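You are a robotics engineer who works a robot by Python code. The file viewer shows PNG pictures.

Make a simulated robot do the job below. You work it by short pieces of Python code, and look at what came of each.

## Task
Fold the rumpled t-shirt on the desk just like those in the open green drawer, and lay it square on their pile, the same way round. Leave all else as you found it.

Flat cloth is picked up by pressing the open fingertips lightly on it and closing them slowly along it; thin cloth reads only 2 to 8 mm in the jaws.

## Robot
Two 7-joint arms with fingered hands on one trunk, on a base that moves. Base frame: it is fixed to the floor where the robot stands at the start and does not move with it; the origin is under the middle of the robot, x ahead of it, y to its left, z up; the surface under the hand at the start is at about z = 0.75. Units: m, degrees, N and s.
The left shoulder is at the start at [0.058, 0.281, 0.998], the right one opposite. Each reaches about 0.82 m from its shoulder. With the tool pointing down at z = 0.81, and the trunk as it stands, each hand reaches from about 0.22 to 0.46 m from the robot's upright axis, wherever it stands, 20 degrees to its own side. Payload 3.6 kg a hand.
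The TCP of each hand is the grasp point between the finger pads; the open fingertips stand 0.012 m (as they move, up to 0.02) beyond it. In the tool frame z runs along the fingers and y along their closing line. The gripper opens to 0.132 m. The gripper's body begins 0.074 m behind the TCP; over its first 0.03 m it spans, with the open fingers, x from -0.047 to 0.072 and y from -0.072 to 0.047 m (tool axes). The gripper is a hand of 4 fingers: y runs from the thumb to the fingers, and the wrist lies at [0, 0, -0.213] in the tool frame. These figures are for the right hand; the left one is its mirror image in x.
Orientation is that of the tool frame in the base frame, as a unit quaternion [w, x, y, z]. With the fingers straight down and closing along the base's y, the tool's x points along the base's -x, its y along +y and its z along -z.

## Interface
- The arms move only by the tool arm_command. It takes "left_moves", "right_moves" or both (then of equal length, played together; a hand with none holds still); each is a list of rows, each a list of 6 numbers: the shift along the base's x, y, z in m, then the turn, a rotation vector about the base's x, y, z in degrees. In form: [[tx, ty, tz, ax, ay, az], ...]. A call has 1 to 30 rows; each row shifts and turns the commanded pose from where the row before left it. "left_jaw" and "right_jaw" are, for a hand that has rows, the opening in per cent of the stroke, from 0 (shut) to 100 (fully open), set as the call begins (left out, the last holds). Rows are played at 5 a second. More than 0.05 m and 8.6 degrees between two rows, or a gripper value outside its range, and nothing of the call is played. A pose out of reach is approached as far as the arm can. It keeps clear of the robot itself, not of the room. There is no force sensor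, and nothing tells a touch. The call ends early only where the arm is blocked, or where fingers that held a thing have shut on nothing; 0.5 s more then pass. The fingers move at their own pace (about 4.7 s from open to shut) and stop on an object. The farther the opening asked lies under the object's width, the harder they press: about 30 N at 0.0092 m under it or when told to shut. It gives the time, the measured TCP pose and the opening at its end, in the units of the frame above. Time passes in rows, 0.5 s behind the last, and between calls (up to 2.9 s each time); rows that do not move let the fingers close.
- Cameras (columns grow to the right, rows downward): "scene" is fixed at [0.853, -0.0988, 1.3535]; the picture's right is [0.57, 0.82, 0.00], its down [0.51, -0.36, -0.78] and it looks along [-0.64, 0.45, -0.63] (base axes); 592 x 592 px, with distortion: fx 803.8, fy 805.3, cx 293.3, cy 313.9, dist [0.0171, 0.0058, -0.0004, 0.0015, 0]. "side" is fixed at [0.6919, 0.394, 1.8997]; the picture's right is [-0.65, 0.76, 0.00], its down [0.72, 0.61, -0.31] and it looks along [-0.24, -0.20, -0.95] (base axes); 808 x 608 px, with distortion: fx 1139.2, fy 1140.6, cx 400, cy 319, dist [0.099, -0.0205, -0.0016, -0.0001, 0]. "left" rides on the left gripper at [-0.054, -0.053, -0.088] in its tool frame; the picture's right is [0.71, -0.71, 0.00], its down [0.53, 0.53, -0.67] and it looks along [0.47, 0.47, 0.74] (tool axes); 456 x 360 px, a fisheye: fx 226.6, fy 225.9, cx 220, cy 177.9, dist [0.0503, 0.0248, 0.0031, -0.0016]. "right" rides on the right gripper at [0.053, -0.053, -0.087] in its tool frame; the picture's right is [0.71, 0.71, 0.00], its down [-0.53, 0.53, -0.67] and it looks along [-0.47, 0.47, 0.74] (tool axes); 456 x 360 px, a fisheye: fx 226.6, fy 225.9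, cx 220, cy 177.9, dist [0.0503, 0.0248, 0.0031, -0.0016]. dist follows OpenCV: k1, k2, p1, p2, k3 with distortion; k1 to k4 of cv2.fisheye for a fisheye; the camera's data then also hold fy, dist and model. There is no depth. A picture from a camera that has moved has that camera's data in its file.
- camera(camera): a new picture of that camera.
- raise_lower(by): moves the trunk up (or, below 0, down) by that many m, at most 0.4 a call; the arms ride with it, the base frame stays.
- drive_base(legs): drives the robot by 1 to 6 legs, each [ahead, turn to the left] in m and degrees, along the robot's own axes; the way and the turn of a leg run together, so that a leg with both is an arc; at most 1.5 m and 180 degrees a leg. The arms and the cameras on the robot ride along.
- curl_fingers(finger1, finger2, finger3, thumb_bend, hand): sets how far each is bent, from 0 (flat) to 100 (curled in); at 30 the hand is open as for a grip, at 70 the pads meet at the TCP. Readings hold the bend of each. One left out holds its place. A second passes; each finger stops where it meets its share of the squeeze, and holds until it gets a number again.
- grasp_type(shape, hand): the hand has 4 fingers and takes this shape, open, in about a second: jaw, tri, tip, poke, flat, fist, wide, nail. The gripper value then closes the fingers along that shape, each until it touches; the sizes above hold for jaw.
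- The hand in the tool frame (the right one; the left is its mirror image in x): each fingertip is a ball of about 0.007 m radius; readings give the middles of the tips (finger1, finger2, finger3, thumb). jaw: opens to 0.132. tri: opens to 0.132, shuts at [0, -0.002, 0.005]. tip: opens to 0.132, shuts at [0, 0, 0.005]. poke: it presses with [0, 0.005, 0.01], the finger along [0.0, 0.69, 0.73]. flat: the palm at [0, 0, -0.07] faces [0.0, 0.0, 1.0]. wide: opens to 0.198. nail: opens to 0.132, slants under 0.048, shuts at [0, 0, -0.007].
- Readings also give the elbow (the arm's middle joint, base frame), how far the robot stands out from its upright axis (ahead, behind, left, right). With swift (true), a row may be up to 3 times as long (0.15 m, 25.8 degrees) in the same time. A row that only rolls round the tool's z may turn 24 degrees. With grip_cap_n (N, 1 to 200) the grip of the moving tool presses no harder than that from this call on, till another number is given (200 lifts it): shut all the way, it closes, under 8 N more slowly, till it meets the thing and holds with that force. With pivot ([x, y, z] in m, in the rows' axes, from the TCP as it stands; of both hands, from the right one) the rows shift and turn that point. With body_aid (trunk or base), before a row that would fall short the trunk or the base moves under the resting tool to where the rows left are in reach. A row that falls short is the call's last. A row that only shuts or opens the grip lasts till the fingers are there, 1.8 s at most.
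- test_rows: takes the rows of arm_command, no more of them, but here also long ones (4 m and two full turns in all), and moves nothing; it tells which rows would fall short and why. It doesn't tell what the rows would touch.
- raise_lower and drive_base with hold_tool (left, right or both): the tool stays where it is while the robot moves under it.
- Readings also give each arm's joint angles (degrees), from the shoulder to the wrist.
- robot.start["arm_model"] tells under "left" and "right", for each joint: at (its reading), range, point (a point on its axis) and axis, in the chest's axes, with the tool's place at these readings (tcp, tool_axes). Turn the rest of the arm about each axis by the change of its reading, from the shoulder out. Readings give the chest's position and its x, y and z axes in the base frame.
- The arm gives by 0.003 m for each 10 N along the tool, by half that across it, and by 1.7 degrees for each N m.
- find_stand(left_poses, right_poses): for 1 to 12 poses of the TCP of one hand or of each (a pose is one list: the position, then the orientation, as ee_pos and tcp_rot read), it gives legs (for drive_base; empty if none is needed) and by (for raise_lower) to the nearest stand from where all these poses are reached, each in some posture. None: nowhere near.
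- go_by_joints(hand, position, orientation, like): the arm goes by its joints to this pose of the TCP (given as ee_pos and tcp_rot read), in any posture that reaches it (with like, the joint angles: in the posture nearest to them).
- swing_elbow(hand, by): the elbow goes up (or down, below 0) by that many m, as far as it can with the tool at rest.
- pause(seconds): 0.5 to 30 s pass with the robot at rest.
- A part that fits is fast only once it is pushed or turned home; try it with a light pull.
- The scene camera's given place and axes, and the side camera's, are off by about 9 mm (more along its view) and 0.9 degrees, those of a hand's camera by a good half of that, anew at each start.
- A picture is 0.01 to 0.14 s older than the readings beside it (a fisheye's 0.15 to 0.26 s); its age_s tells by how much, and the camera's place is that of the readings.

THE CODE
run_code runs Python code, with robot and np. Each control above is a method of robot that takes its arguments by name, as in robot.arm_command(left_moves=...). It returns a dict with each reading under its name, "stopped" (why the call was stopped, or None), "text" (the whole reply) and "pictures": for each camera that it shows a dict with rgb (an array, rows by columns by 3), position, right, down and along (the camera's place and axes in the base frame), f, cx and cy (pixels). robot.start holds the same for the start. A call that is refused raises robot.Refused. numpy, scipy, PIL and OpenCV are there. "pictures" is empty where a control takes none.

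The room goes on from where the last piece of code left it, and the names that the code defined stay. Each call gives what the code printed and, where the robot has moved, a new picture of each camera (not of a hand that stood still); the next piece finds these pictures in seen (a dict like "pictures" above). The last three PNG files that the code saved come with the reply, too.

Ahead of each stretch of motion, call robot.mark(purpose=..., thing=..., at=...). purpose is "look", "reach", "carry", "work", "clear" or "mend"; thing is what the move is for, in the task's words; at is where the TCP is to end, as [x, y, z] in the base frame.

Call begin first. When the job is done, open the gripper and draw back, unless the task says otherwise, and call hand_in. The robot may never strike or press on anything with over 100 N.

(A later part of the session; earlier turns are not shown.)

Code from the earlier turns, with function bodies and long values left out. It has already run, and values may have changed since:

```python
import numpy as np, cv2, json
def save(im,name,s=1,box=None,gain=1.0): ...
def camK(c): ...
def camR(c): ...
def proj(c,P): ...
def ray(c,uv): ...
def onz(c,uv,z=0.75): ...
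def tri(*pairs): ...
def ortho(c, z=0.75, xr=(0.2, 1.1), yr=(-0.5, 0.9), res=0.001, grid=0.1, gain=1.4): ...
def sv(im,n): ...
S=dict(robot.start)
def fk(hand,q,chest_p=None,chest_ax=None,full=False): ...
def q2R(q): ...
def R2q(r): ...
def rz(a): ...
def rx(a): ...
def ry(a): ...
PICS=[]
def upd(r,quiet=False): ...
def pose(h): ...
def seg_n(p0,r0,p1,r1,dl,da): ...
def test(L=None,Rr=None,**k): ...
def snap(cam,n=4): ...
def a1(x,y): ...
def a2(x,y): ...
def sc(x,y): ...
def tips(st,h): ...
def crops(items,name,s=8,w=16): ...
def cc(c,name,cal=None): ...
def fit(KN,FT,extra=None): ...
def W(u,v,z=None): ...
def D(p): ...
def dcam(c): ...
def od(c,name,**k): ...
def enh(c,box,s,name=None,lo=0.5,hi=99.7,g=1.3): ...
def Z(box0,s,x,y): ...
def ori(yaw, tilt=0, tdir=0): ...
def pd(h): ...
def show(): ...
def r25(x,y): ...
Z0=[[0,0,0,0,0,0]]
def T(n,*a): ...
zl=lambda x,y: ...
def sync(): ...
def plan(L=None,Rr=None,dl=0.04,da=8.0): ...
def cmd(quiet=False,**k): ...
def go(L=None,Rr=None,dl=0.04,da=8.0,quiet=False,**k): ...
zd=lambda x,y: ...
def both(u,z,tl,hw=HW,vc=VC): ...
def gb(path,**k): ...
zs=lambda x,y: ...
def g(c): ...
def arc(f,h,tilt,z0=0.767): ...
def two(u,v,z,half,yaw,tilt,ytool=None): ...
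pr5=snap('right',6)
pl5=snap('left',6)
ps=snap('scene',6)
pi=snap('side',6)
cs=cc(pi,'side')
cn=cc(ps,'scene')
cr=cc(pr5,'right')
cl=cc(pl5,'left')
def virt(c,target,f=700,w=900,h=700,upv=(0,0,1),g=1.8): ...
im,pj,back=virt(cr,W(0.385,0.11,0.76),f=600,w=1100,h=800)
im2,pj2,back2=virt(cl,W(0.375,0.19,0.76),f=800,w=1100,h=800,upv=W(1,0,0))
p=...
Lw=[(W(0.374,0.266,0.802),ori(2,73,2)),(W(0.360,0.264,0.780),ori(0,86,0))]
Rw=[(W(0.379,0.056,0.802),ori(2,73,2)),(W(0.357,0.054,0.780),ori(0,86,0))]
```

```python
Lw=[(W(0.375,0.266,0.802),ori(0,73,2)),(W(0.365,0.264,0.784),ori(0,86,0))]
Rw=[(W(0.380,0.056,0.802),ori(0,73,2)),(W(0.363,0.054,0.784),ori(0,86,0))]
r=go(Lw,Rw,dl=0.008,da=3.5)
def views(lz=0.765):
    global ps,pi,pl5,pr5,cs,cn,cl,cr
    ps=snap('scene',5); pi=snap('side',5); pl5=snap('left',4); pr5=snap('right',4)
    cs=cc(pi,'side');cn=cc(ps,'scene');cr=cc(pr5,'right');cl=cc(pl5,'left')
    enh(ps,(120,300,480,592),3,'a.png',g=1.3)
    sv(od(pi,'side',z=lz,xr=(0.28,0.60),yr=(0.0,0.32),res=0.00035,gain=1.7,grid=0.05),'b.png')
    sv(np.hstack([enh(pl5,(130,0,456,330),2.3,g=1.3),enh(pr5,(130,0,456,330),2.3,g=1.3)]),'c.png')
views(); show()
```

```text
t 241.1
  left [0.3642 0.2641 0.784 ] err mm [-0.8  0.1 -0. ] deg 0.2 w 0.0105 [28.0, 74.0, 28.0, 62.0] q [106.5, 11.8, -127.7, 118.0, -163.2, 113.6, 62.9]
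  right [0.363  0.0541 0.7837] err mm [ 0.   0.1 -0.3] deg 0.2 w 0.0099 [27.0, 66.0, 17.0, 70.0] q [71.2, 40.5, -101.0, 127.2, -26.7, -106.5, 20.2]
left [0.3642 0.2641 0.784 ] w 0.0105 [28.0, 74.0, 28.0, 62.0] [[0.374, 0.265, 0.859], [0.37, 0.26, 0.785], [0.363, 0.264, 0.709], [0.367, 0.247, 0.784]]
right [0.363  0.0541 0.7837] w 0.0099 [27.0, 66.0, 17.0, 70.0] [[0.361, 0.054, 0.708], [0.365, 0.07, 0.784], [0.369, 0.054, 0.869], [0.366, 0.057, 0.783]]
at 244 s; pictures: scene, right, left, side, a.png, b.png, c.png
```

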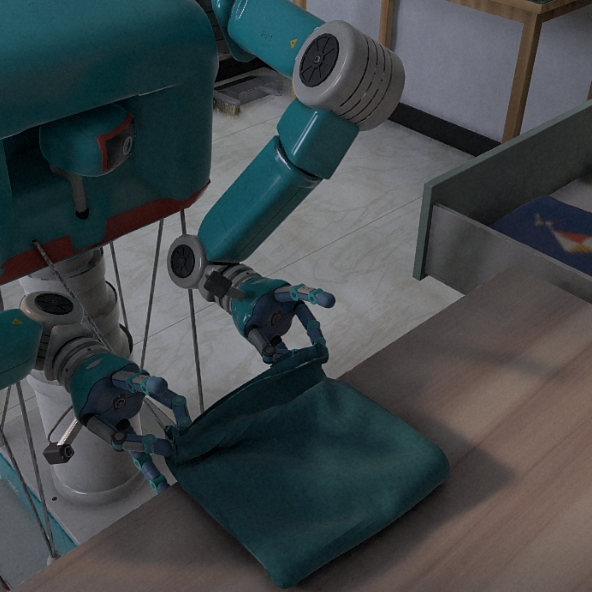

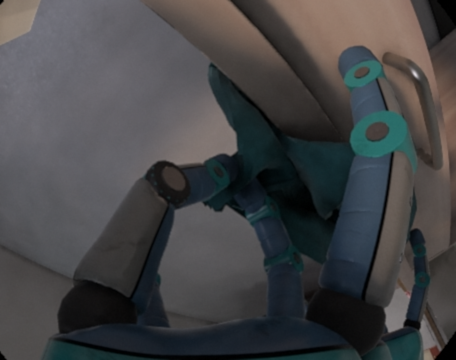

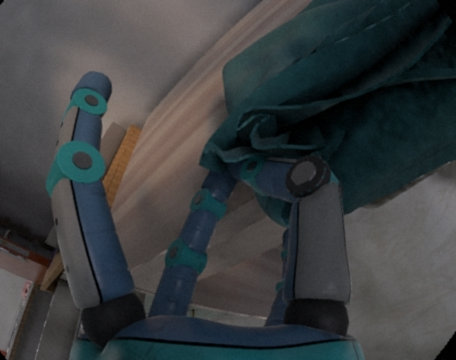

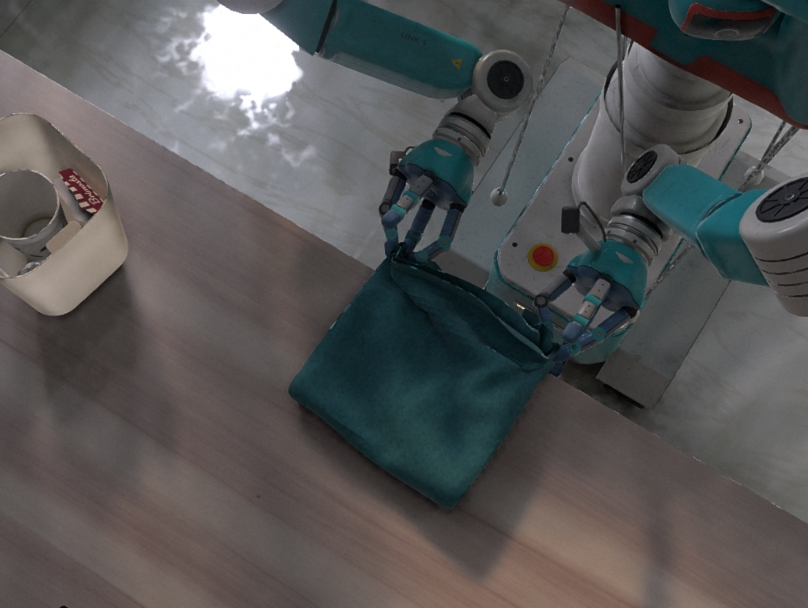

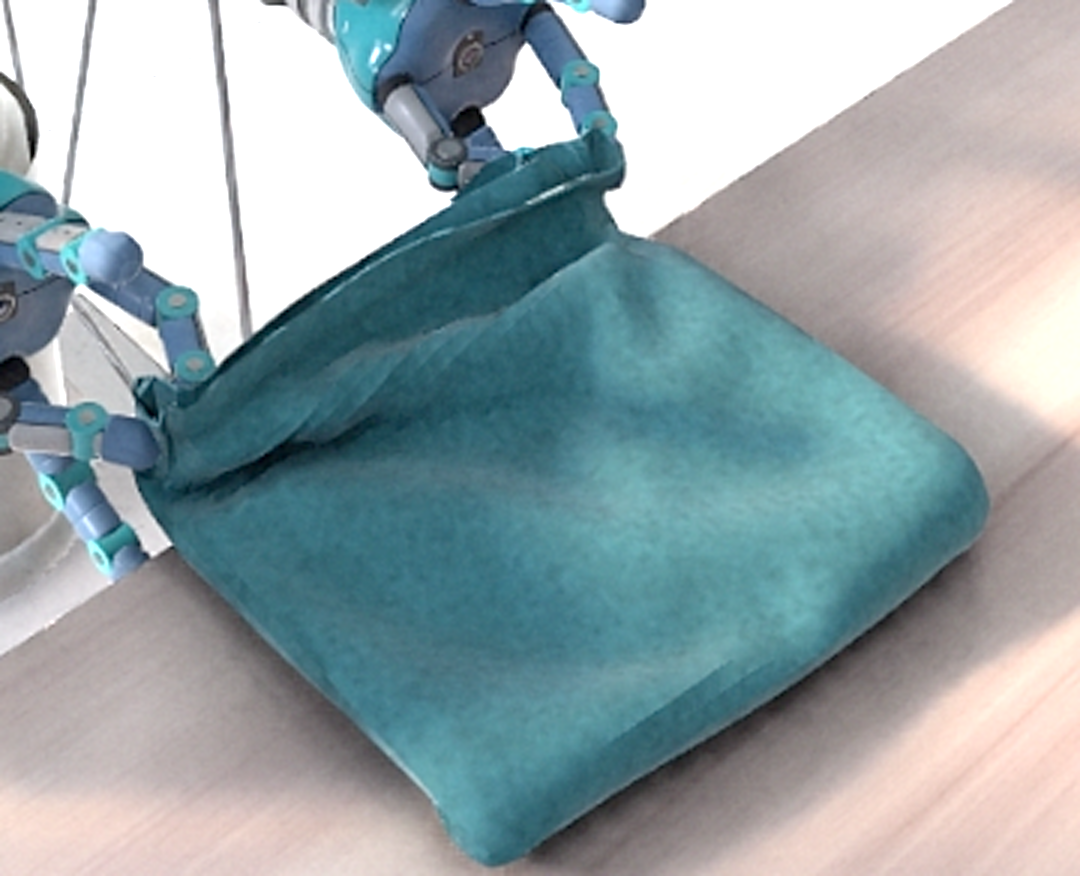

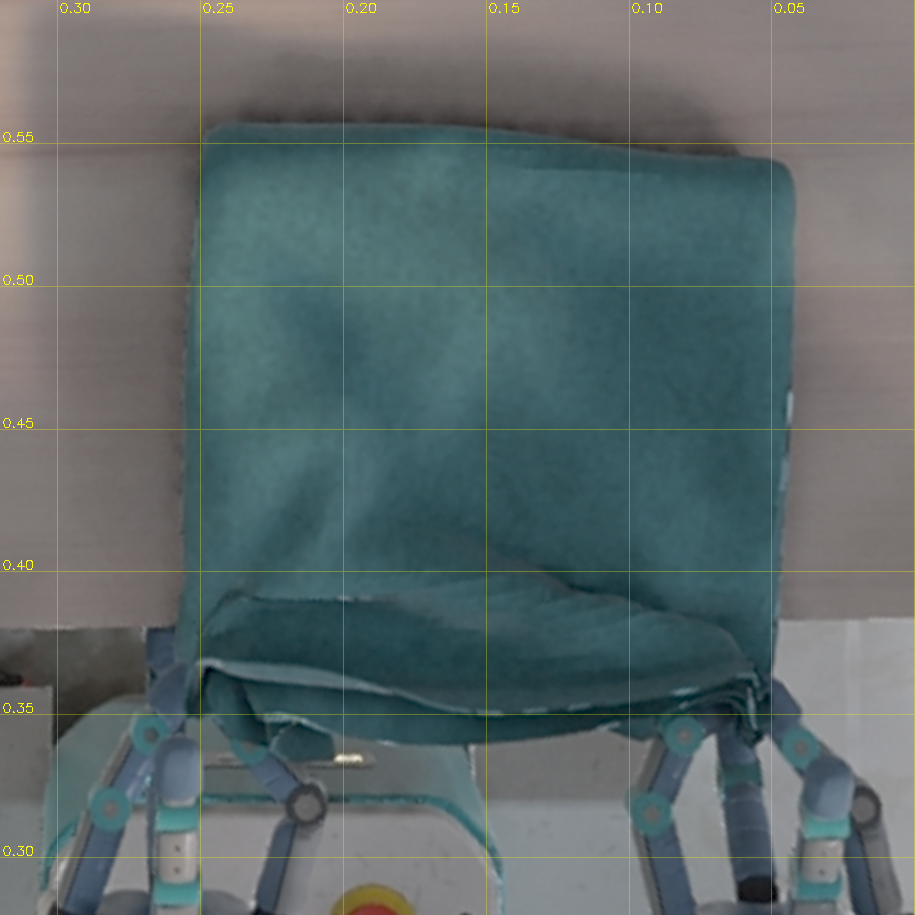

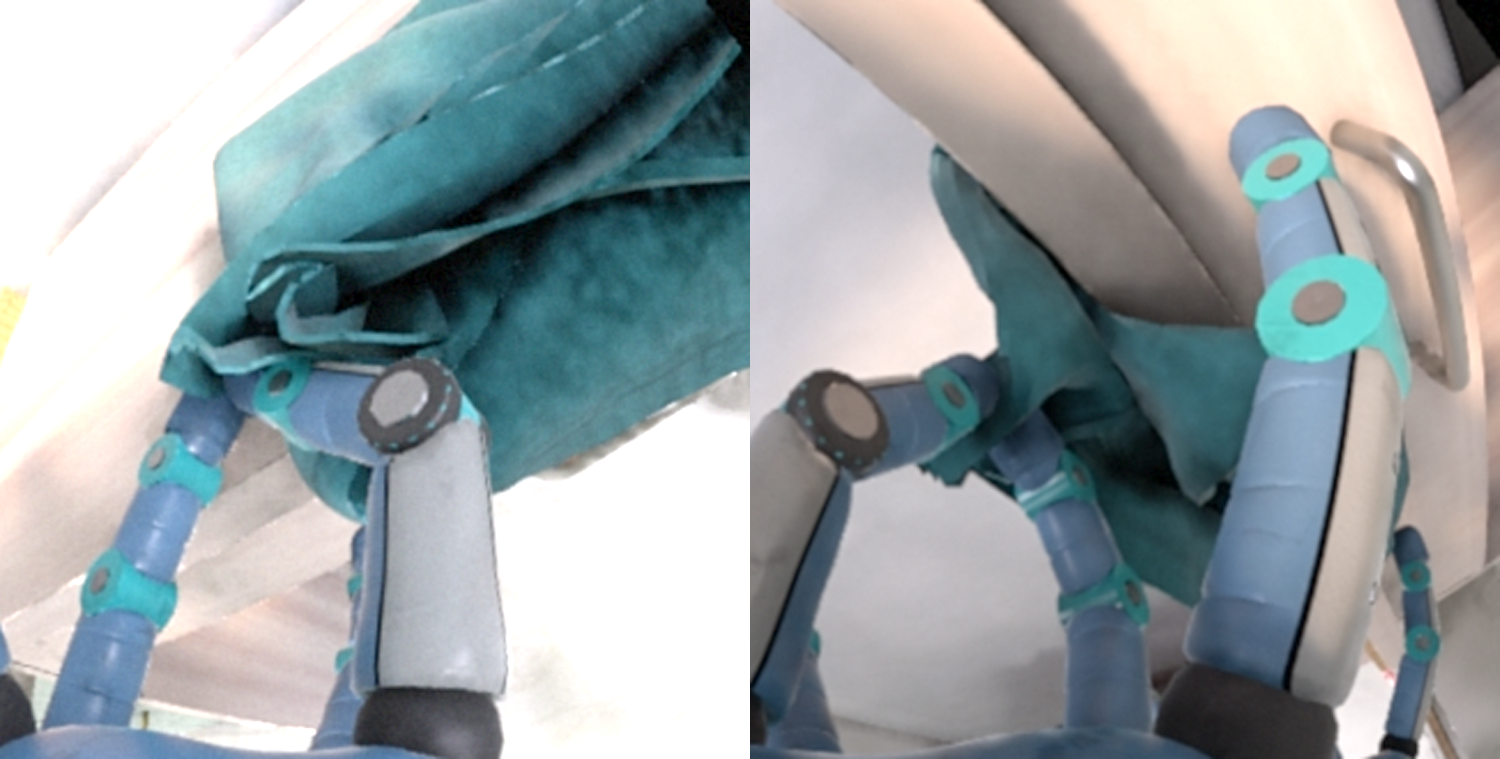

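```python
Lw=[(W(0.325,0.262,0.778),ori(8,78,0))]
t=test(Lw,None)
robot.mark(purpose='clear',thing='left hem corner of the t-shirt',at=[float(x) for x in W(0.325,0.262,0.778)])
r=cmd(left_moves=Z0*1,left_jaw=28)
r=go(Lw,None,dl=0.012,da=4)
views(); show()
```

```text
every row is in reach
left fingertips at the last pose, as now bent (base frame): [[0.3, 0.319, 0.85], [0.288, 0.303, 0.778], [0.273, 0.294, 0.705], [0.287, 0.291, 0.78]]
t 245.4
  left [0.3641 0.264  0.7839] err mm [-0.9  0.  -0.1] deg 0.2 w 0.0381 [6.0, 59.0, 7.0, 59.0] q [106.5, 11.8, -127.7, 118.0, -163.2, 113.6, 62.9]
t 246.7
  left [0.3235 0.2617 0.7783] err mm [-1.5 -0.3  0.3] deg 0.2 w 0.0377 [6.0, 59.0, 5.0, 59.0] q [108.9, 10.6, -124.4, 125.5, -155.1, 113.4, 73.7]
left [0.3235 0.2617 0.7783] w 0.0377 [6.0, 59.0, 5.0, 59.0] [[0.334, 0.275, 0.873], [0.327, 0.288, 0.774], [0.293, 0.249, 0.687], [0.33, 0.237, 0.78]]
right [0.363  0.0544 0.7835] w 0.0099 [27.0, 66.0, 17.0, 70.0] [[0.361, 0.054, 0.708], [0.365, 0.07, 0.784], [0.369, 0.054, 0.868], [0.366, 0.057, 0.783]]
at 250 s; pictures: scene, left, side, a.png, b.png, c.png
```

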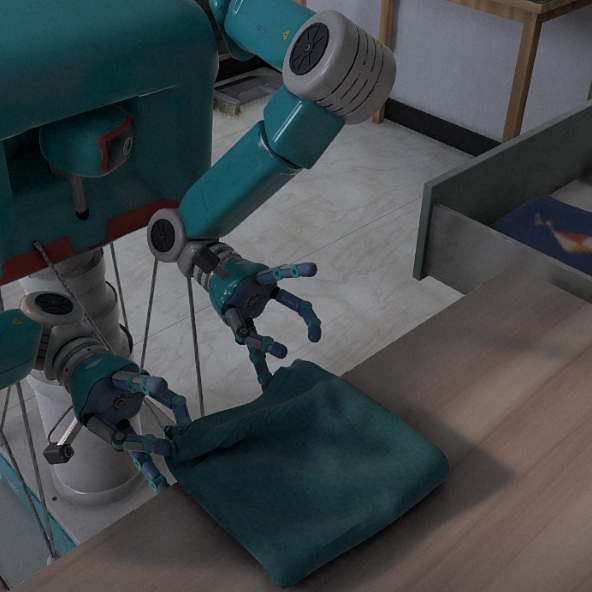

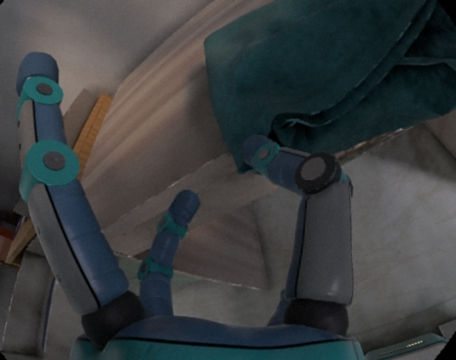

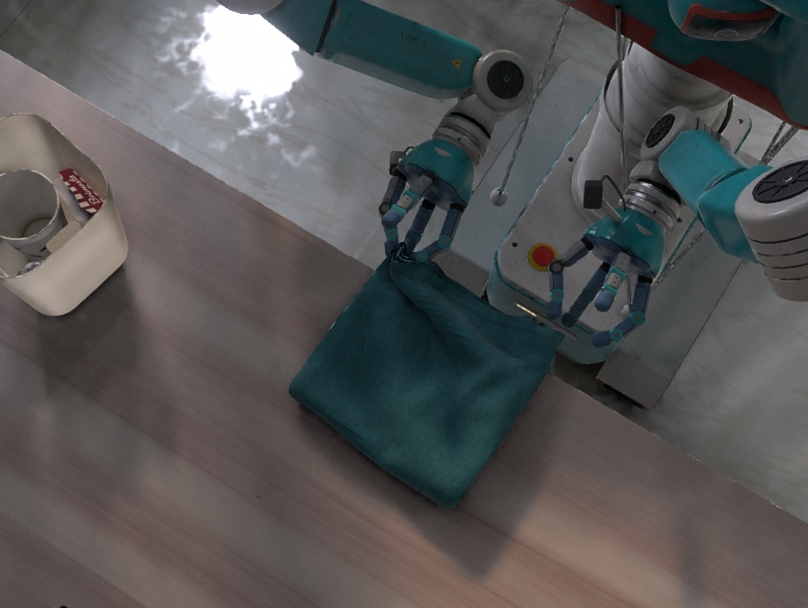

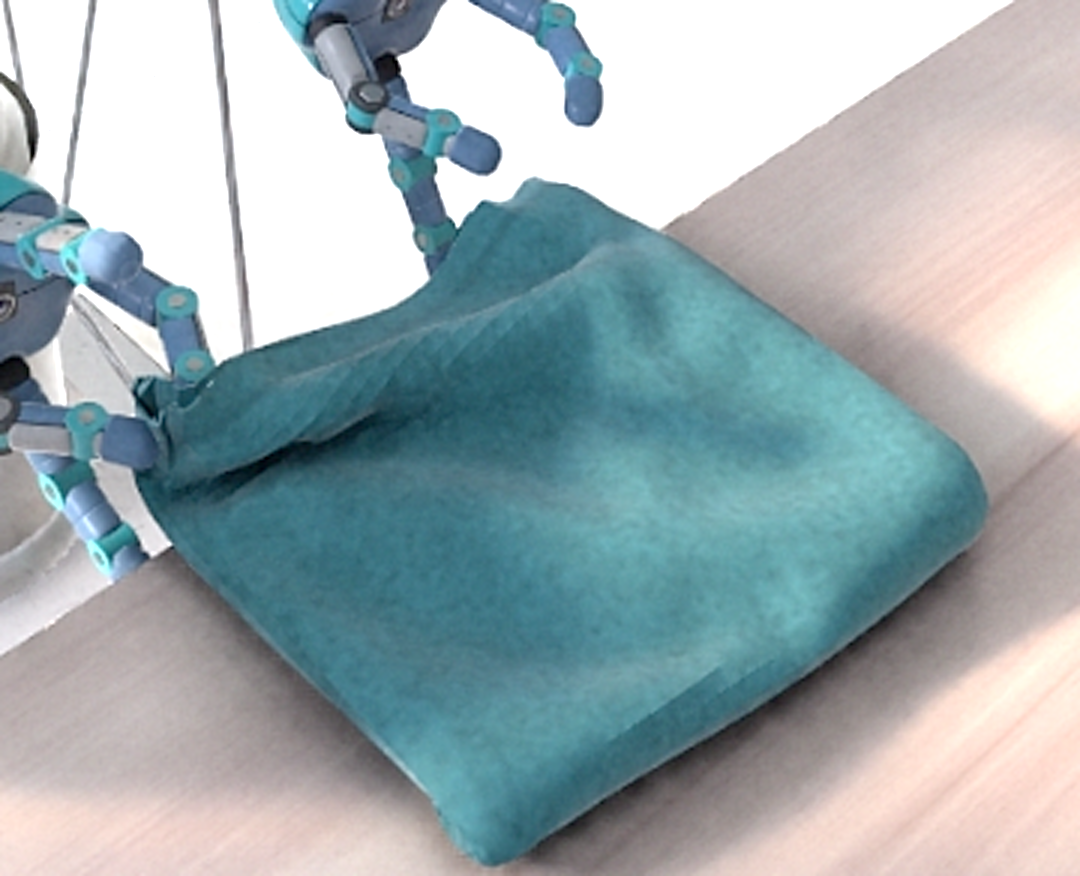

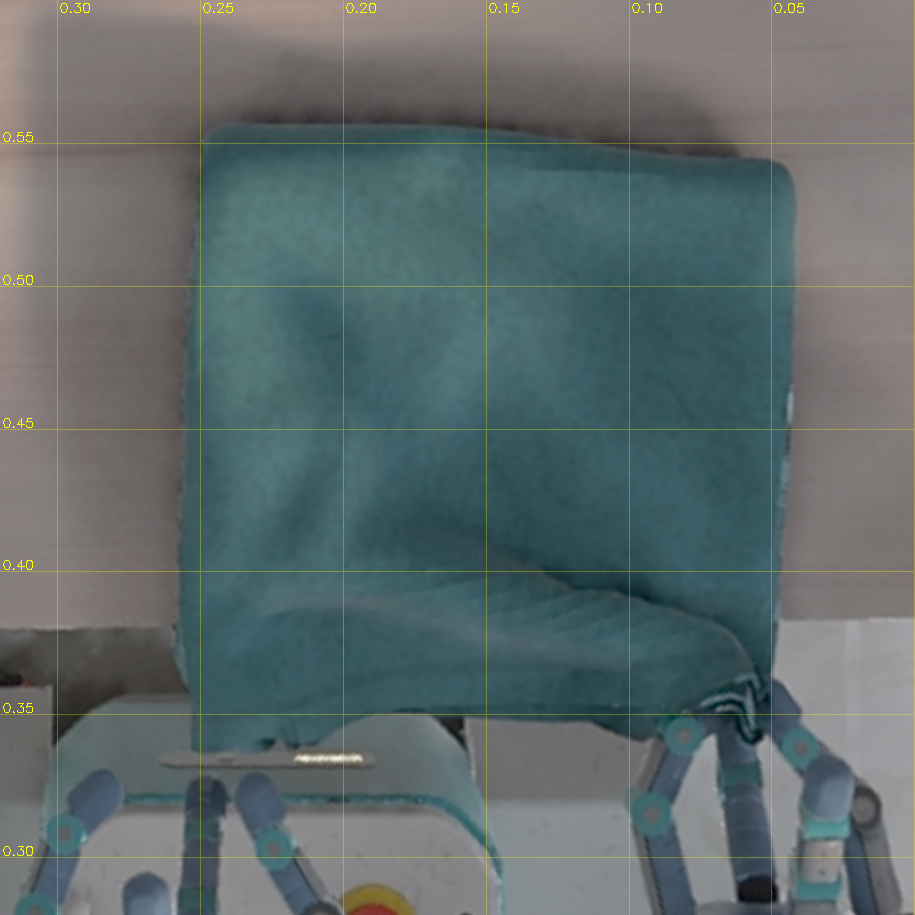

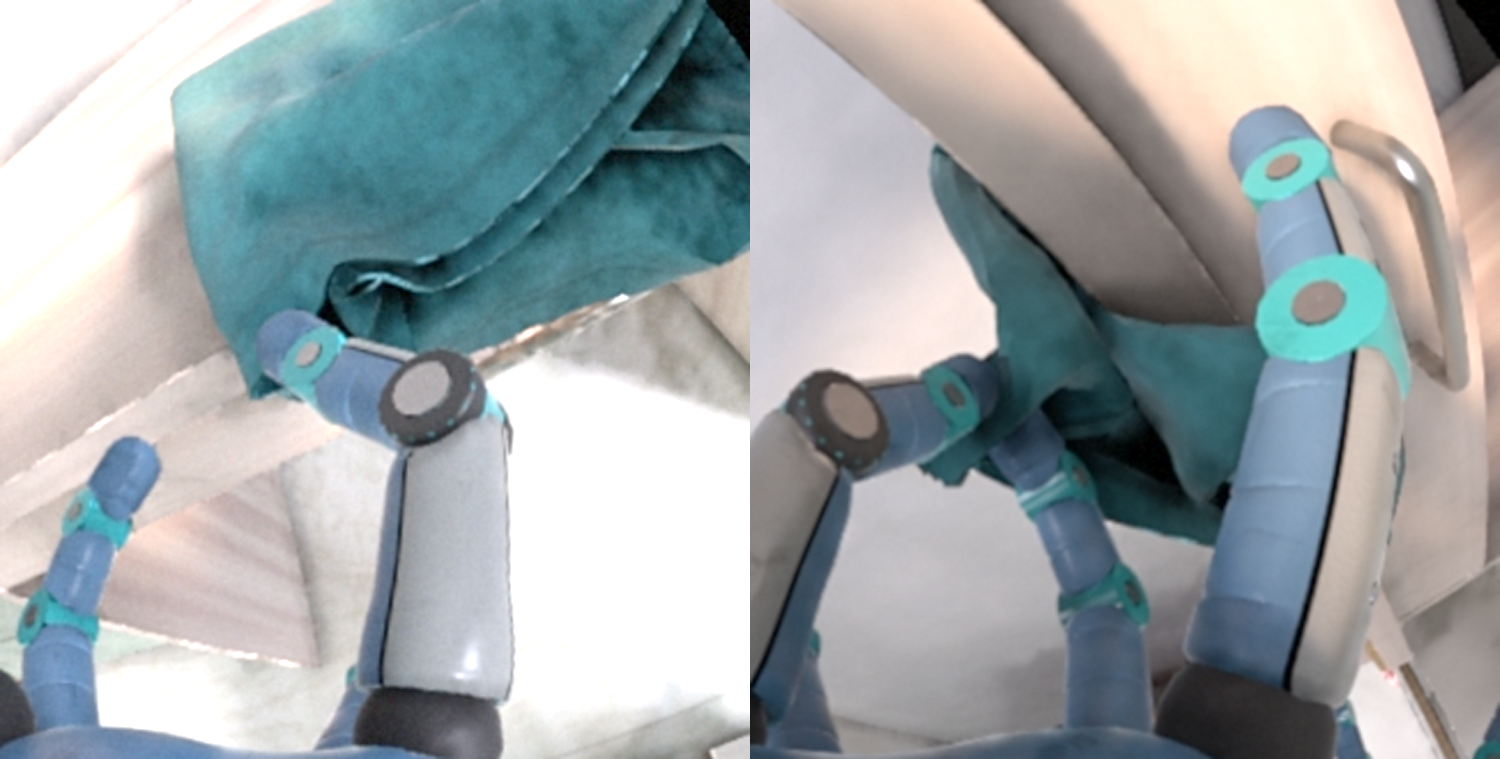

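```python
clA=cc(PICS[-2]['left'],'left'); clB=cl
print(D(clA['position']).round(3),D(clB['position']).round(3),D(cr['position']).round(3))
ims=[]
for c in (clA,clB):
    im2,pj2,back2=virt(c,W(0.355,0.19,0.745),f=900,w=1100,h=520,upv=W(1,0,0),g=2.2)
    p=pj2(np.array([W(0.378,0.05,0.754),W(0.378,0.33,0.754)]));cv2.line(im2,tuple(p[0].astype(int)),tuple(p[1].astype(int)),(255,255,0),1)
    for v in (0.1,0.15,0.2,0.25):
        p=pj2(W(0.378,v,0.754))[0];cv2.circle(im2,tuple(p.astype(int)),3,(255,0,0),-1);cv2.putText(im2,str(v),tuple(p.astype(int)),0,0.5,(255,0,0),1)
    ims.append((im2,pj2,back2))
sv(np.vstack([i[0] for i in ims]),'a.png')
im,pj,back=virt(cr,W(0.36,0.13,0.745),f=750,w=1100,h=800,g=2.2)
sv(im,'b.png')
```

```text
Traceback (most recent call last):
  File "code95", line 1, in <module>
    clA=cc(PICS[-2]['left'],'left'); clB=cl
           ~~~~^^^^
IndexError: list index out of range
at 250 s; pictures: none, as the robot has not moved
```

```python
print(D(cl['position']).round(3),D(cr['position']).round(3))
im2,pj2,back2=virt(cl,W(0.355,0.17,0.745),f=900,w=1100,h=600,upv=W(1,0,0),g=2.2)
p=pj2(np.array([W(0.378,0.05,0.754),W(0.378,0.33,0.754)]));cv2.line(im2,tuple(p[0].astype(int)),tuple(p[1].astype(int)),(255,255,0),1)
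for v in (0.1,0.15,0.2,0.25):
    p=pj2(W(0.378,v,0.754))[0];cv2.circle(im2,tuple(p.astype(int)),3,(255,0,0),-1);cv2.putText(im2,str(v),tuple(p.astype(int)),0,0.5,(255,0,0),1)
sv(im2,'a.png')
im,pj,back=virt(cr,W(0.36,0.13,0.745),f=750,w=1100,h=800,g=2.2)
sv(im,'b.png')
enh(pi,(380,220,600,400),5,'c.png',g=1.3)
```

```text
[0.253 0.214 0.856] [0.276 0.006 0.741]
at 250 s; pictures: a.png, b.png, c.png
```

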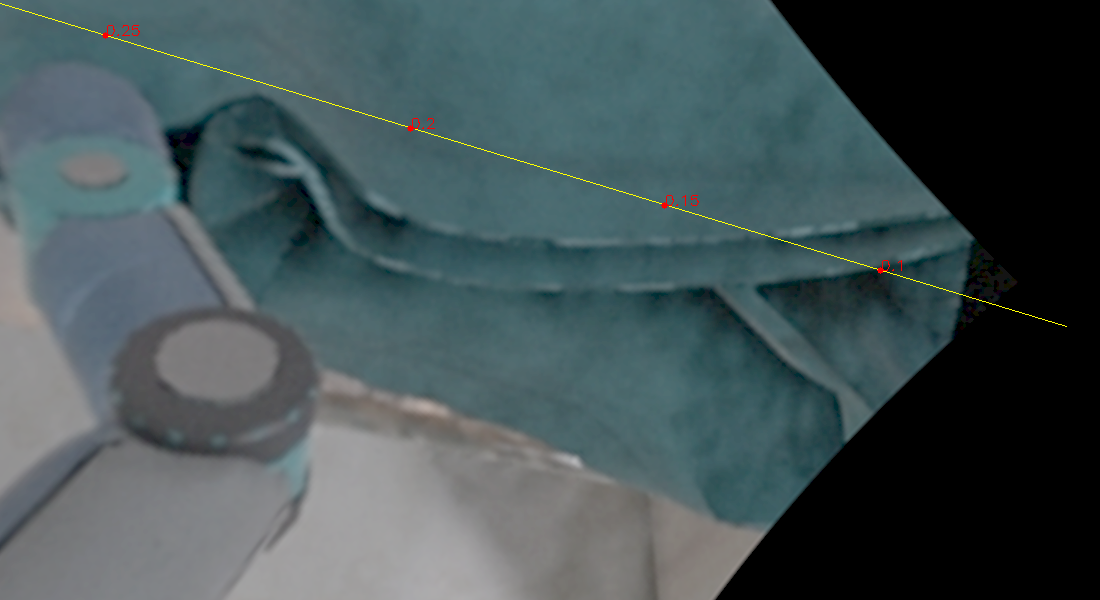

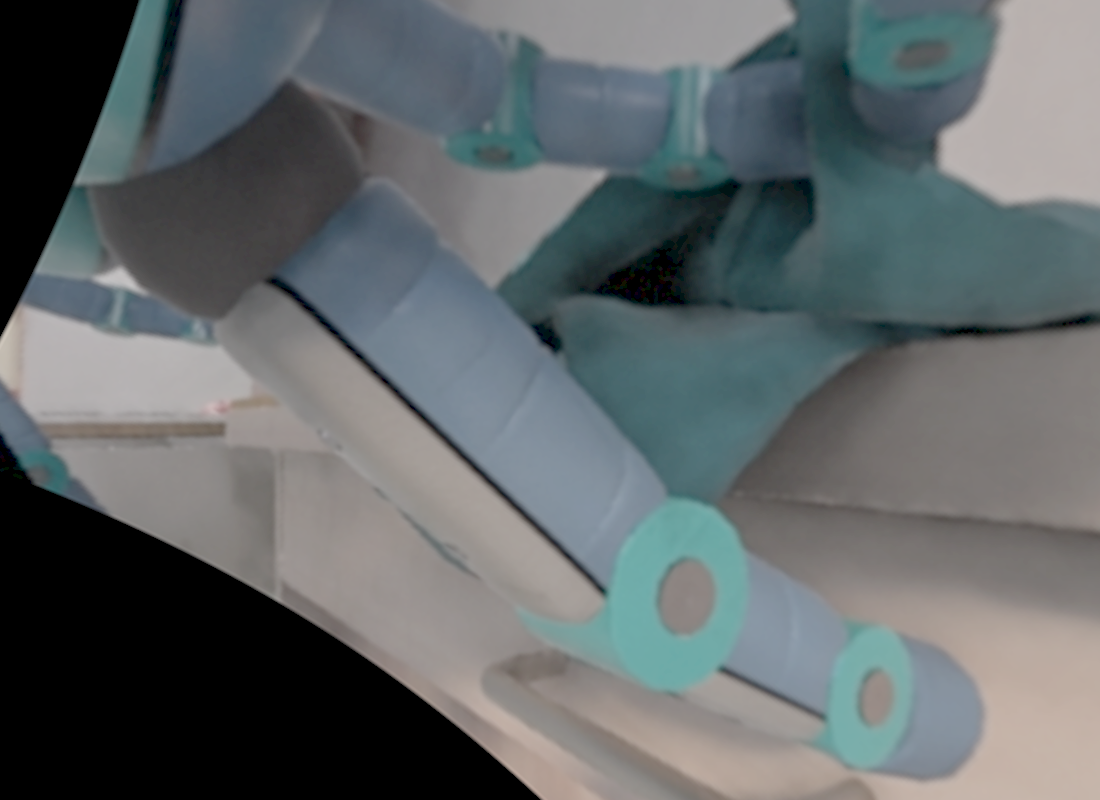

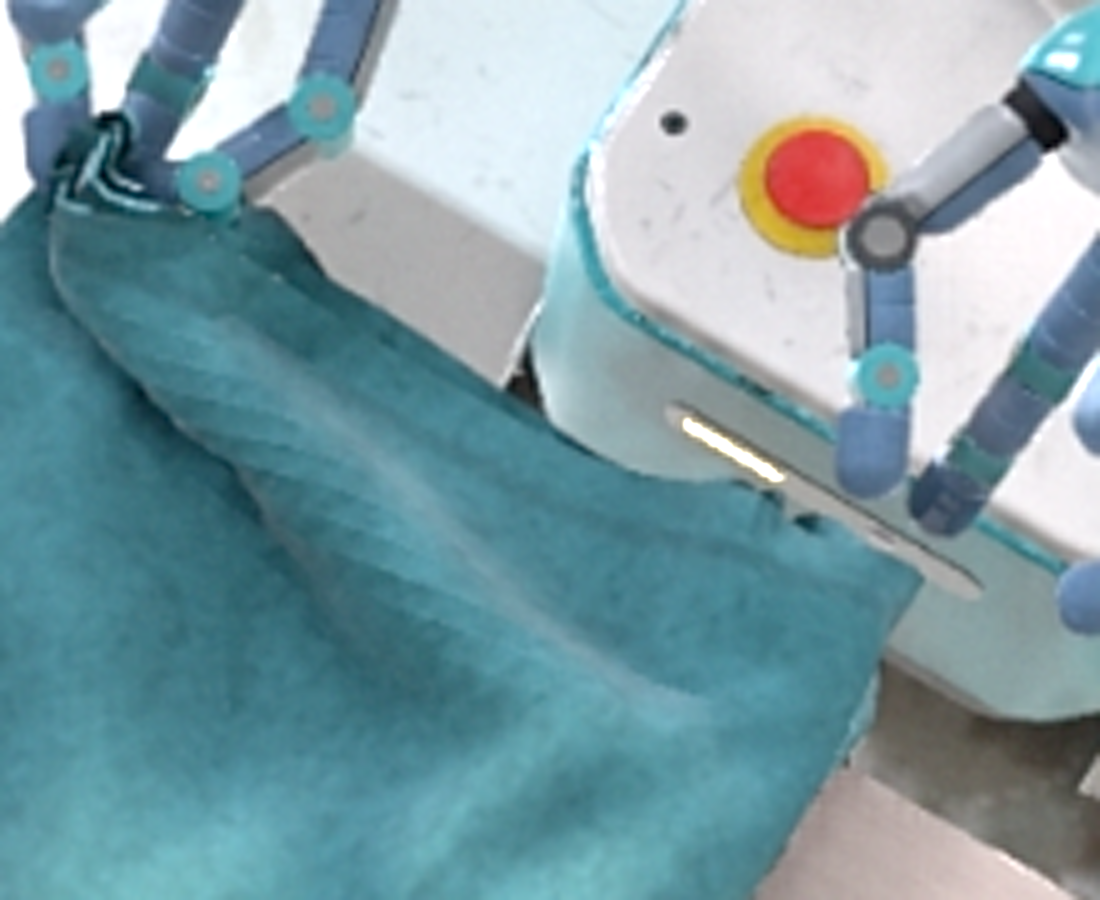

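```python
def onu(c,uv,u):
    o=D(c['position']);d=D(ray(c,uv)[0]);return o+d*(u-o[0])/d[0]
for p in [(325,370),(440,405),(520,437),(600,477),(715,520),(765,527)]:
    print('L',p,[onu(cl,back2(p),u).round(3).tolist() for u in (0.345,0.36,0.372)])
print('hem')
for p in [(260,97),(420,225),(560,245),(750,238),(940,213),(560,290)]:
    print('L',p,[onu(cl,back2(p),u).round(3).tolist() for u in (0.345,0.355)])
for n,p in [('edge',(405,512)),('edge',(470,572)),('side',(720,497)),('side',(790,415)),('side',(870,345)),('corner',(555,300)),('deskbottom',(900,512)),('desktop',(1000,330)),('handle far',(490,675)),('handle near',(850,790))]:
    print('R',n,p,[onu(cr,back(p),u).round(3).tolist() for u in (0.345,0.36,0.378)])
T('handle L end',(cl,back2((345,400))),(cr,back((492,678))))
```

```text
L (325, 370) [[0.345, 0.204, 0.724], [0.36, 0.202, 0.702], [0.372, 0.201, 0.685]]
L (440, 405) [[0.345, 0.182, 0.721], [0.36, 0.177, 0.699], [0.372, 0.173, 0.681]]
L (520, 437) [[0.345, 0.165, 0.716], [0.36, 0.157, 0.693], [0.372, 0.15, 0.675]]
L (600, 477) [[0.345, 0.144, 0.708], [0.36, 0.133, 0.684], [0.372, 0.123, 0.664]]
L (715, 520) [[0.345, 0.113, 0.7], [0.36, 0.096, 0.674], [0.372, 0.083, 0.654]]
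L (765, 527) [[0.345, 0.1, 0.701], [0.36, 0.082, 0.676], [0.372, 0.067, 0.655]]
hem
L (260, 97) [[0.345, 0.222, 0.779], [0.355, 0.223, 0.77]]
L (420, 225) [[0.345, 0.198, 0.764], [0.355, 0.196, 0.754]]
L (560, 245) [[0.345, 0.178, 0.768], [0.355, 0.174, 0.758]]
L (750, 238) [[0.345, 0.152, 0.78], [0.355, 0.146, 0.771]]
L (940, 213) [[0.345, 0.13, 0.794], [0.355, 0.121, 0.787]]
L (560, 290) [[0.345, 0.174, 0.759], [0.355, 0.169, 0.748]]
R edge (405, 512) [[0.345, 0.167, 0.72], [0.36, 0.202, 0.716], [0.378, 0.244, 0.71]]
R edge (470, 572) [[0.345, 0.135, 0.712], [0.36, 0.163, 0.705], [0.378, 0.197, 0.698]]
R side (720, 497) [[0.345, 0.071, 0.731], [0.36, 0.085, 0.729], [0.378, 0.102, 0.727]]
R side (790, 415) [[0.345, 0.06, 0.741], [0.36, 0.072, 0.742], [0.378, 0.086, 0.742]]
R side (870, 345) [[0.345, 0.05, 0.748], [0.36, 0.06, 0.75], [0.378, 0.072, 0.752]]
R corner (555, 300) [[0.345, 0.106, 0.761], [0.36, 0.128, 0.765], [0.378, 0.154, 0.77]]
R deskbottom (900, 512) [[0.345, 0.047, 0.732], [0.36, 0.056, 0.73], [0.378, 0.067, 0.728]]
R desktop (1000, 330) [[0.345, 0.038, 0.749], [0.36, 0.045, 0.75], [0.378, 0.053, 0.753]]
R handle far (490, 675) [[0.345, 0.128, 0.694], [0.36, 0.154, 0.684], [0.378, 0.186, 0.672]]
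R handle near (850, 790) [[0.345, 0.053, 0.703], [0.36, 0.063, 0.695], [0.378, 0.076, 0.685]]
handle L end [0.38  0.192 0.667] [0.0025 0.0025]
at 250 s; pictures: none, as the robot has not moved
```

```python
def oL(tilt=80,hd=-10,roll=45): return ori(roll+hd,tilt,hd)
def oR(tilt=80,hd=10,roll=-45): return ori(roll+hd,tilt,hd)
for nm,o,sg in (('L',oL(),-1),('R',oR(),1)):
    for fn,d in (('f1',[sg,0,0]),('f2',[0,1,0]),('f3',[-sg,0,0]),('th',[0,-1,0])):
        print(nm,fn,D(o.apply(np.array(d)*0.029+[0,0,0.005])).round(4),D(o.apply(np.array(d)*0.098+[0,0,-0.013])).round(4))
Lw=[(W(0.315,0.215,0.725),oL()),(W(0.35,0.208,0.722),oL()),(W(0.372,0.208,0.729),oL()),(W(0.357,0.208,0.765),oL())]
Rw=[(W(0.31,0.045,0.775),ori(0,80,0))]*4
test(Lw,Rw)
Rw2=[(W(0.31,0.045,0.775),ori(0,80,0)),(W(0.315,0.10,0.72),oR()),(W(0.372,0.108,0.722),oR()),(W(0.357,0.108,0.765),oR())]
test([Lw[0],Lw[3],Lw[3],Lw[3]],Rw2)
print(S['left_elbow'],S['right_elbow'],D(np.array(S['left_elbow'])),D(np.array(S['right_elbow'])))
```

```text
L f1 [0.0119 0.0187 0.0193] [0.0113 0.0684 0.0705]
L f2 [ 0.0049  0.02   -0.0211] [-0.0124  0.0726 -0.066 ]
L f3 [-0.0022 -0.0204 -0.0211] [-0.0365 -0.0639 -0.066 ]
L th [ 0.0048 -0.0217  0.0193] [-0.0128 -0.0681  0.0705]
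R f1 [-0.0022  0.0204 -0.0211] [-0.0365  0.0639 -0.066 ]
R f2 [0.0048 0.0217 0.0193] [-0.0128  0.0681  0.0705]
R f3 [ 0.0119 -0.0187  0.0193] [ 0.0113 -0.0684  0.0705]
R th [ 0.0049 -0.02   -0.0211] [-0.0124 -0.0726 -0.066 ]
left hand would fall short: row 1, 2, 3 (row 1: the arm would meet the robot's body; short by 0.007 m and 4.0 degrees; another posture of the arm reaches the last pose; with body_aid the robot looks for a place from which the rows are in reach)
left fingertips at the last pose, as now bent (base frame): [[0.326, 0.325, 0.834], [0.325, 0.276, 0.746], [0.299, 0.189, 0.699], [0.331, 0.239, 0.782]]
right fingertips at the last pose, as now bent (base frame): [[0.291, 0.087, 0.699], [0.299, 0.105, 0.775], [0.314, 0.091, 0.859], [0.302, 0.092, 0.774]]
left hand would fall short: row 1, 2 (row 1: the arm would meet the robot's body; short by 0.007 m and 4.0 degrees; another posture of the arm reaches the last pose; with body_aid the robot looks for a place from which the rows are in reach)
left fingertips at the last pose, as now bent (base frame): [[0.326, 0.325, 0.834], [0.325, 0.276, 0.746], [0.299, 0.189, 0.699], [0.331, 0.239, 0.782]]
right fingertips at the last pose, as now bent (base frame): [[0.315, 0.207, 0.711], [0.337, 0.17, 0.776], [0.366, 0.104, 0.824], [0.34, 0.161, 0.766]]
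[0.1963, 0.4188, 1.0458] [0.2431, -0.1749, 0.9059] [0.25470029 0.38607628 1.0458    ] [ 0.21530582 -0.20816105  0.9059    ]
at 250 s; pictures: scene, side
```

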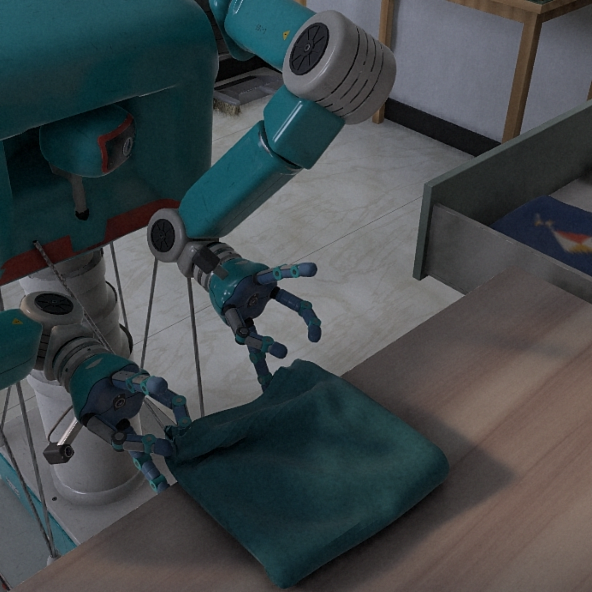

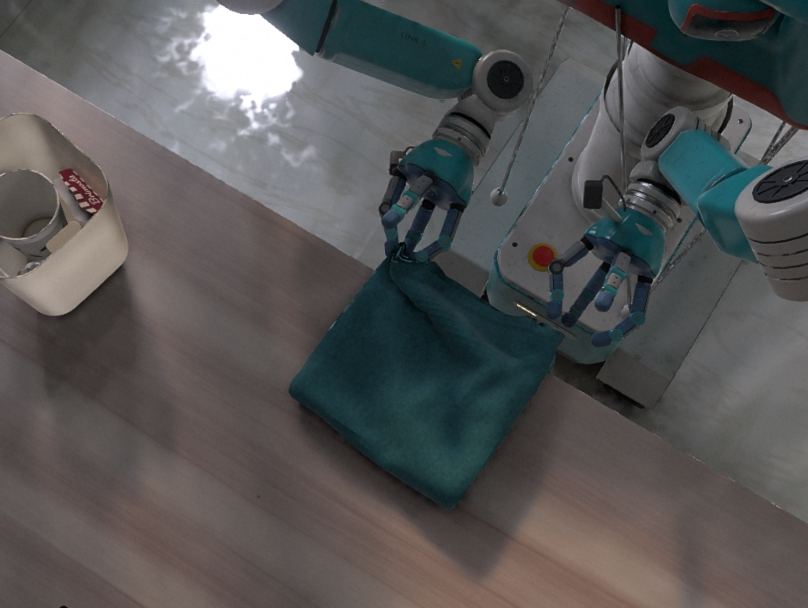

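```python
robot.mark(purpose='reach',thing='collar end of the folded t-shirt',at=[float(x) for x in W(0.364,0.208,0.764)])
r=upd(robot.drive_base(legs=[[-0.11,0]],hold_tool='both'))
sync(); show()
print({k:S[k] for k in S if k.startswith('base') or 'stands' in k or 'heading' in k})
print(D(np.array(S['left_elbow'])),D(np.array(S['right_elbow'])))
test(Lw,Rw)
test([Lw[0],Lw[3],Lw[3],Lw[3]],Rw2)
print(r['text'][-900:])
```

```text
t 252.3 stopped: None
  left [0.2831, 0.3061, 0.7783] [0.629, -0.111, 0.77, 0.0] w 0.0377 q [110.6, 16.8, -128.1, 109.4, -160.4, 92.0, 67.6]
  right [0.3522, 0.1064, 0.7839] [0.68, -0.053, 0.73, 0.05] w 0.0099 q [75.8, 41.2, -96.7, 108.3, -19.5, -86.6, 24.9]
left [0.3243 0.262  0.7783] w 0.0377 [6.0, 59.0, 5.0, 59.0] [[0.335, 0.276, 0.873], [0.328, 0.289, 0.774], [0.294, 0.249, 0.687], [0.331, 0.237, 0.78]]
right [0.3639 0.0544 0.7839] w 0.0099 [27.0, 66.0, 17.0, 70.0] [[0.362, 0.054, 0.708], [0.366, 0.071, 0.784], [0.37, 0.054, 0.869], [0.367, 0.057, 0.783]]
{'robot x, y, heading': [-0.2509, 0.1618, 7.4], 'stands out': [0.6, 0.25, 0.35, 0.47]}
[0.14896821 0.41777134 1.0661    ] [ 0.11617348 -0.20188495  0.9329    ]
left hand would fall short: row 1, 2, 3 (row 1: the arm would meet the robot's body; short by 0.009 m and 5.0 degrees; another posture of the arm reaches the last pose; with body_aid the robot looks for a place from which the rows are in reach)
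left fingertips at the last pose, as now bent (base frame): [[0.327, 0.325, 0.834], [0.326, 0.276, 0.746], [0.3, 0.189, 0.699], [0.332, 0.239, 0.781]]
right fingertips at the last pose, as now bent (base frame): [[0.291, 0.087, 0.699], [0.299, 0.105, 0.774], [0.314, 0.091, 0.859], [0.302, 0.092, 0.774]]
left hand would fall short: row 1, 2 (row 1: the arm would meet the robot's body; short by 0.009 m and 5.0 degrees; another posture of the arm reaches the last pose; with body_aid the robot looks for a place from which the rows are in reach)
left fingertips at the last pose, as now bent (base frame): [[0.327, 0.325, 0.834], [0.326, 0.276, 0.746], [0.3, 0.189, 0.699], [0.332, 0.239, 0.781]]
right fingertips at the last pose, as now bent (base frame): [[0.315, 0.207, 0.711], [0.337, 0.17, 0.776], [0.366, 0.104, 0.824], [0.34, 0.161, 0.766]]
0, 59.0, 5.0, 59.0]
left_fingertips: [[-0.0959, 0.0003, -0.0098], [0.0001, 0.0269, 0.0045], [0.0968, 0.0008, -0.0109], [0.0003, -0.0249, 0.0062]]
left_joint angles: [110.6, 16.8, -128.1, 109.4, -160.4, 92.0, 67.6]
left_elbow: [0.0871, 0.4349, 1.0661]
right_ee_pos: [0.3522, 0.1064, 0.7839]
right_tcp_rot: [0.68, -0.053, 0.73, 0.05]
right_gripper_width: 0.0099
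right_shape: tip
right_bend: [27.0, 66.0, 17.0, 70.0]
right_fingertips: [[0.0757, -0.0004, 0.0033], [-0.0007, 0.0161, 0.0024], [-0.0851, -0.0004, 0.0001], [0.0004, 0.0029, 0.003]]
right_joint angles: [75.8, 41.2, -96.7, 108.3, -19.5, -86.6, 24.9]
right_elbow: [0.1441, -0.183, 0.9329]
trunk travel left (down, up): [-0.274, 0.401]
robot x, y, heading: [-0.2509, 0.1618, 7.4]
stands out: [0.6, 0.25, 0.35, 0.47]
chest position: [-0.2261, 0.1678, 0.997]
chest axes: [[0.9843, 0.1326, -0.1164], [-0.1335, 0.991, 0.0], [0.1154, 0.0155, 0.9932]]
at 252 s; pictures: scene, side
```

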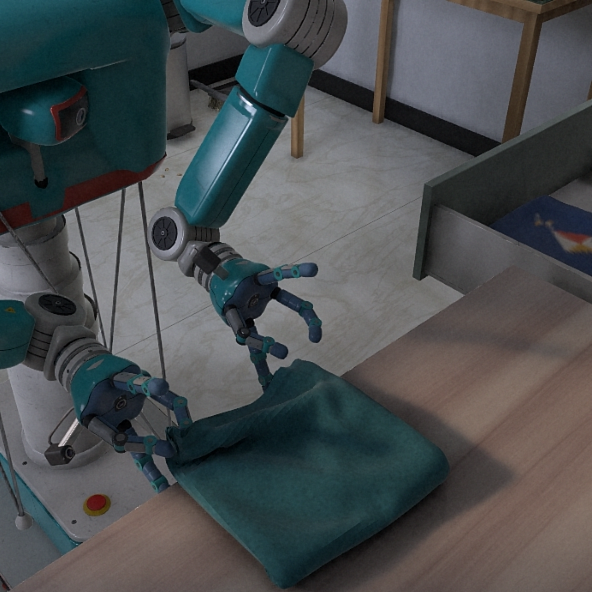

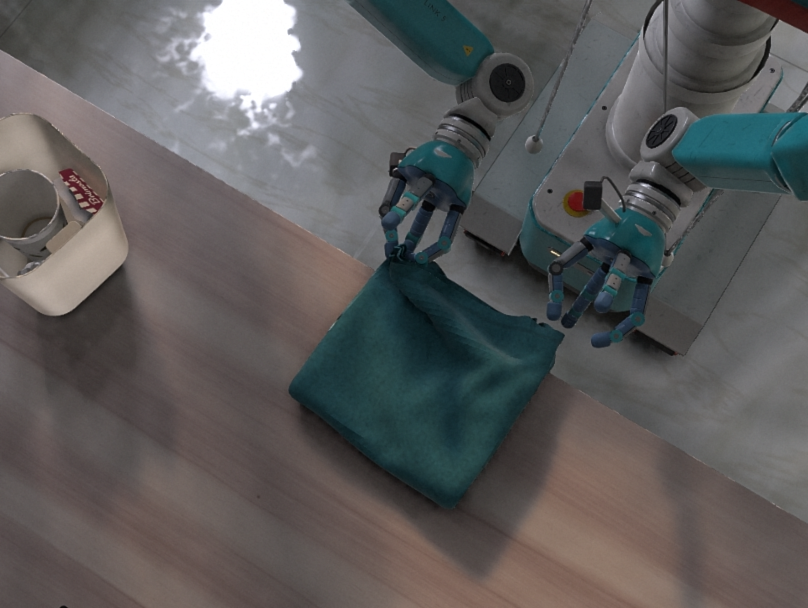

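```python
import io,contextlib
def tq(L=None,Rr=None):
    with contextlib.redirect_stdout(io.StringIO()):
        t=test(L,Rr)
    return t.split('\n')[0][:170]
for tl in (85,80,75,70):
    for hd in (-5,0,5):
        o=oL(tl,hd)
        Lw=[(W(0.315,0.215,0.725),o),(W(0.35,0.208,0.722),o),(W(0.372,0.208,0.729),o),(W(0.357,0.208,0.765),o)]
        print(tl,hd,tq(Lw,Rw))
```

```text
85 -5 left hand would fall short: row 2, 3 (row 2: the arm would meet the robot's body; short by 0.036 m and 0.0 degrees; another posture of the arm reaches the last pose; with
85 0 every row is in reach
85 5 every row is in reach
80 -5 every row is in reach
80 0 every row is in reach
80 5 every row is in reach
75 -5 every row is in reach
75 0 every row is in reach
75 5 every row is in reach
70 -5 every row is in reach
70 0 every row is in reach
70 5 every row is in reach
at 252 s; pictures: scene, side
```

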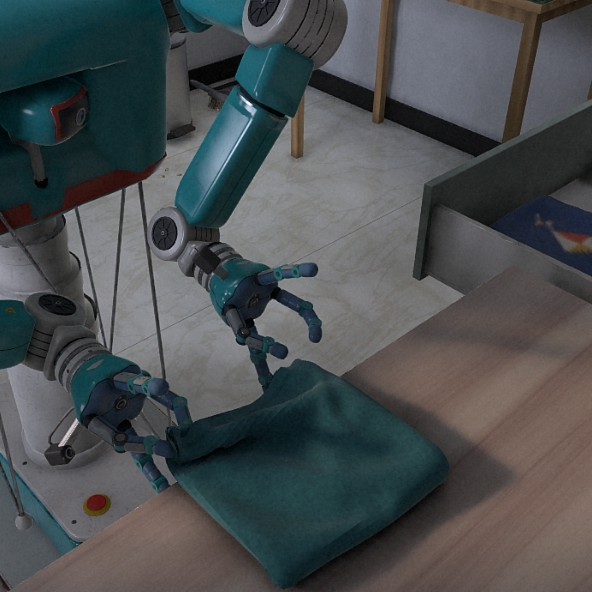

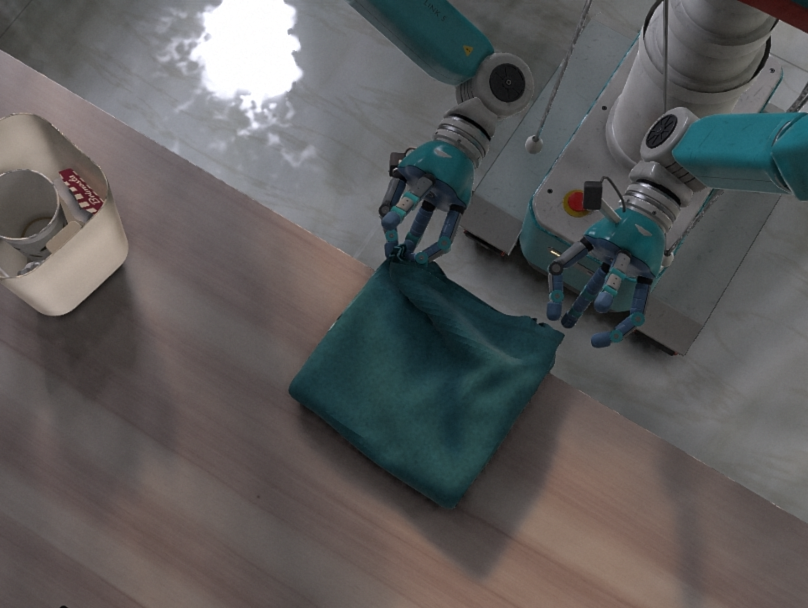

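```python
oLs=oL(80,-2); oRs=oR(80,14)
Lw=[(W(0.312,0.245,0.765),ori(22,79,0)),(W(0.312,0.212,0.728),oLs)]
Rw=[(W(0.325,0.052,0.778),ori(-5,82,3)),(W(0.305,0.040,0.765),ori(-20,80,8))]
t=tq(Lw,Rw);print(t)
if t.startswith('every'):
    robot.mark(purpose='clear',thing='right hem corner of the t-shirt',at=[float(x) for x in W(0.305,0.04,0.765)])
    r=cmd(right_moves=Z0*1,right_jaw=28)
    robot.mark(purpose='reach',thing='collar end of the folded t-shirt',at=[float(x) for x in W(0.364,0.208,0.764)])
    r=go(Lw,Rw,dl=0.014,da=6)
    r=upd(robot.curl_fingers(finger1=5,finger2=57,finger3=57,thumb_bend=5,hand='left'))
    views(); show()
```

```text
every row is in reach
t 254.4
  right [0.3633 0.0544 0.7839] err mm [-0.6 -0.   0. ] deg 0.2 w 0.0367 [7.0, 59.0, 8.0, 59.0] q [75.8, 41.2, -96.7, 108.6, -19.5, -86.8, 24.8]
t 256.3
  left [0.3123 0.2117 0.7275] err mm [ 0.3 -0.3 -0.5] deg 0.1 w 0.0377 [6.0, 59.0, 5.0, 59.0] q [103.0, 5.8, -128.3, 97.2, -162.2, 94.1, 104.1]
  right [0.3045 0.0399 0.7643] err mm [-0.5 -0.1 -0.7] deg 0.3 w 0.0367 [7.0, 59.0, 8.0, 59.0] q [65.6, 50.5, -91.7, 122.1, -25.0, -80.1, 45.7]
t 257.8 stopped: None
  left [0.2785, 0.2546, 0.7277] [0.607, -0.332, 0.69, -0.213] w 0.1156 q [103.0, 5.8, -128.2, 97.3, -162.1, 94.1, 104.0]
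  right [0.2957, 0.0833, 0.7641] [0.596, 0.077, 0.762, 0.243] w 0.0367 q [65.7, 50.5, -91.7, 122.0, -25.0, -80.2, 45.6]
left [0.3123 0.2117 0.7277] w 0.1156 [5.0, 56.0, 43.0, 33.0] [[0.318, 0.28, 0.797], [0.315, 0.233, 0.706], [0.316, 0.177, 0.692], [0.317, 0.149, 0.789]]
right [0.3046 0.0397 0.7641] w 0.0367 [7.0, 59.0, 8.0, 59.0] [[0.277, 0.08, 0.685], [0.309, 0.063, 0.775], [0.32, -0.002, 0.846], [0.31, 0.019, 0.752]]
at 258 s; pictures: scene, right, left, side, a.png, b.png, c.png
```

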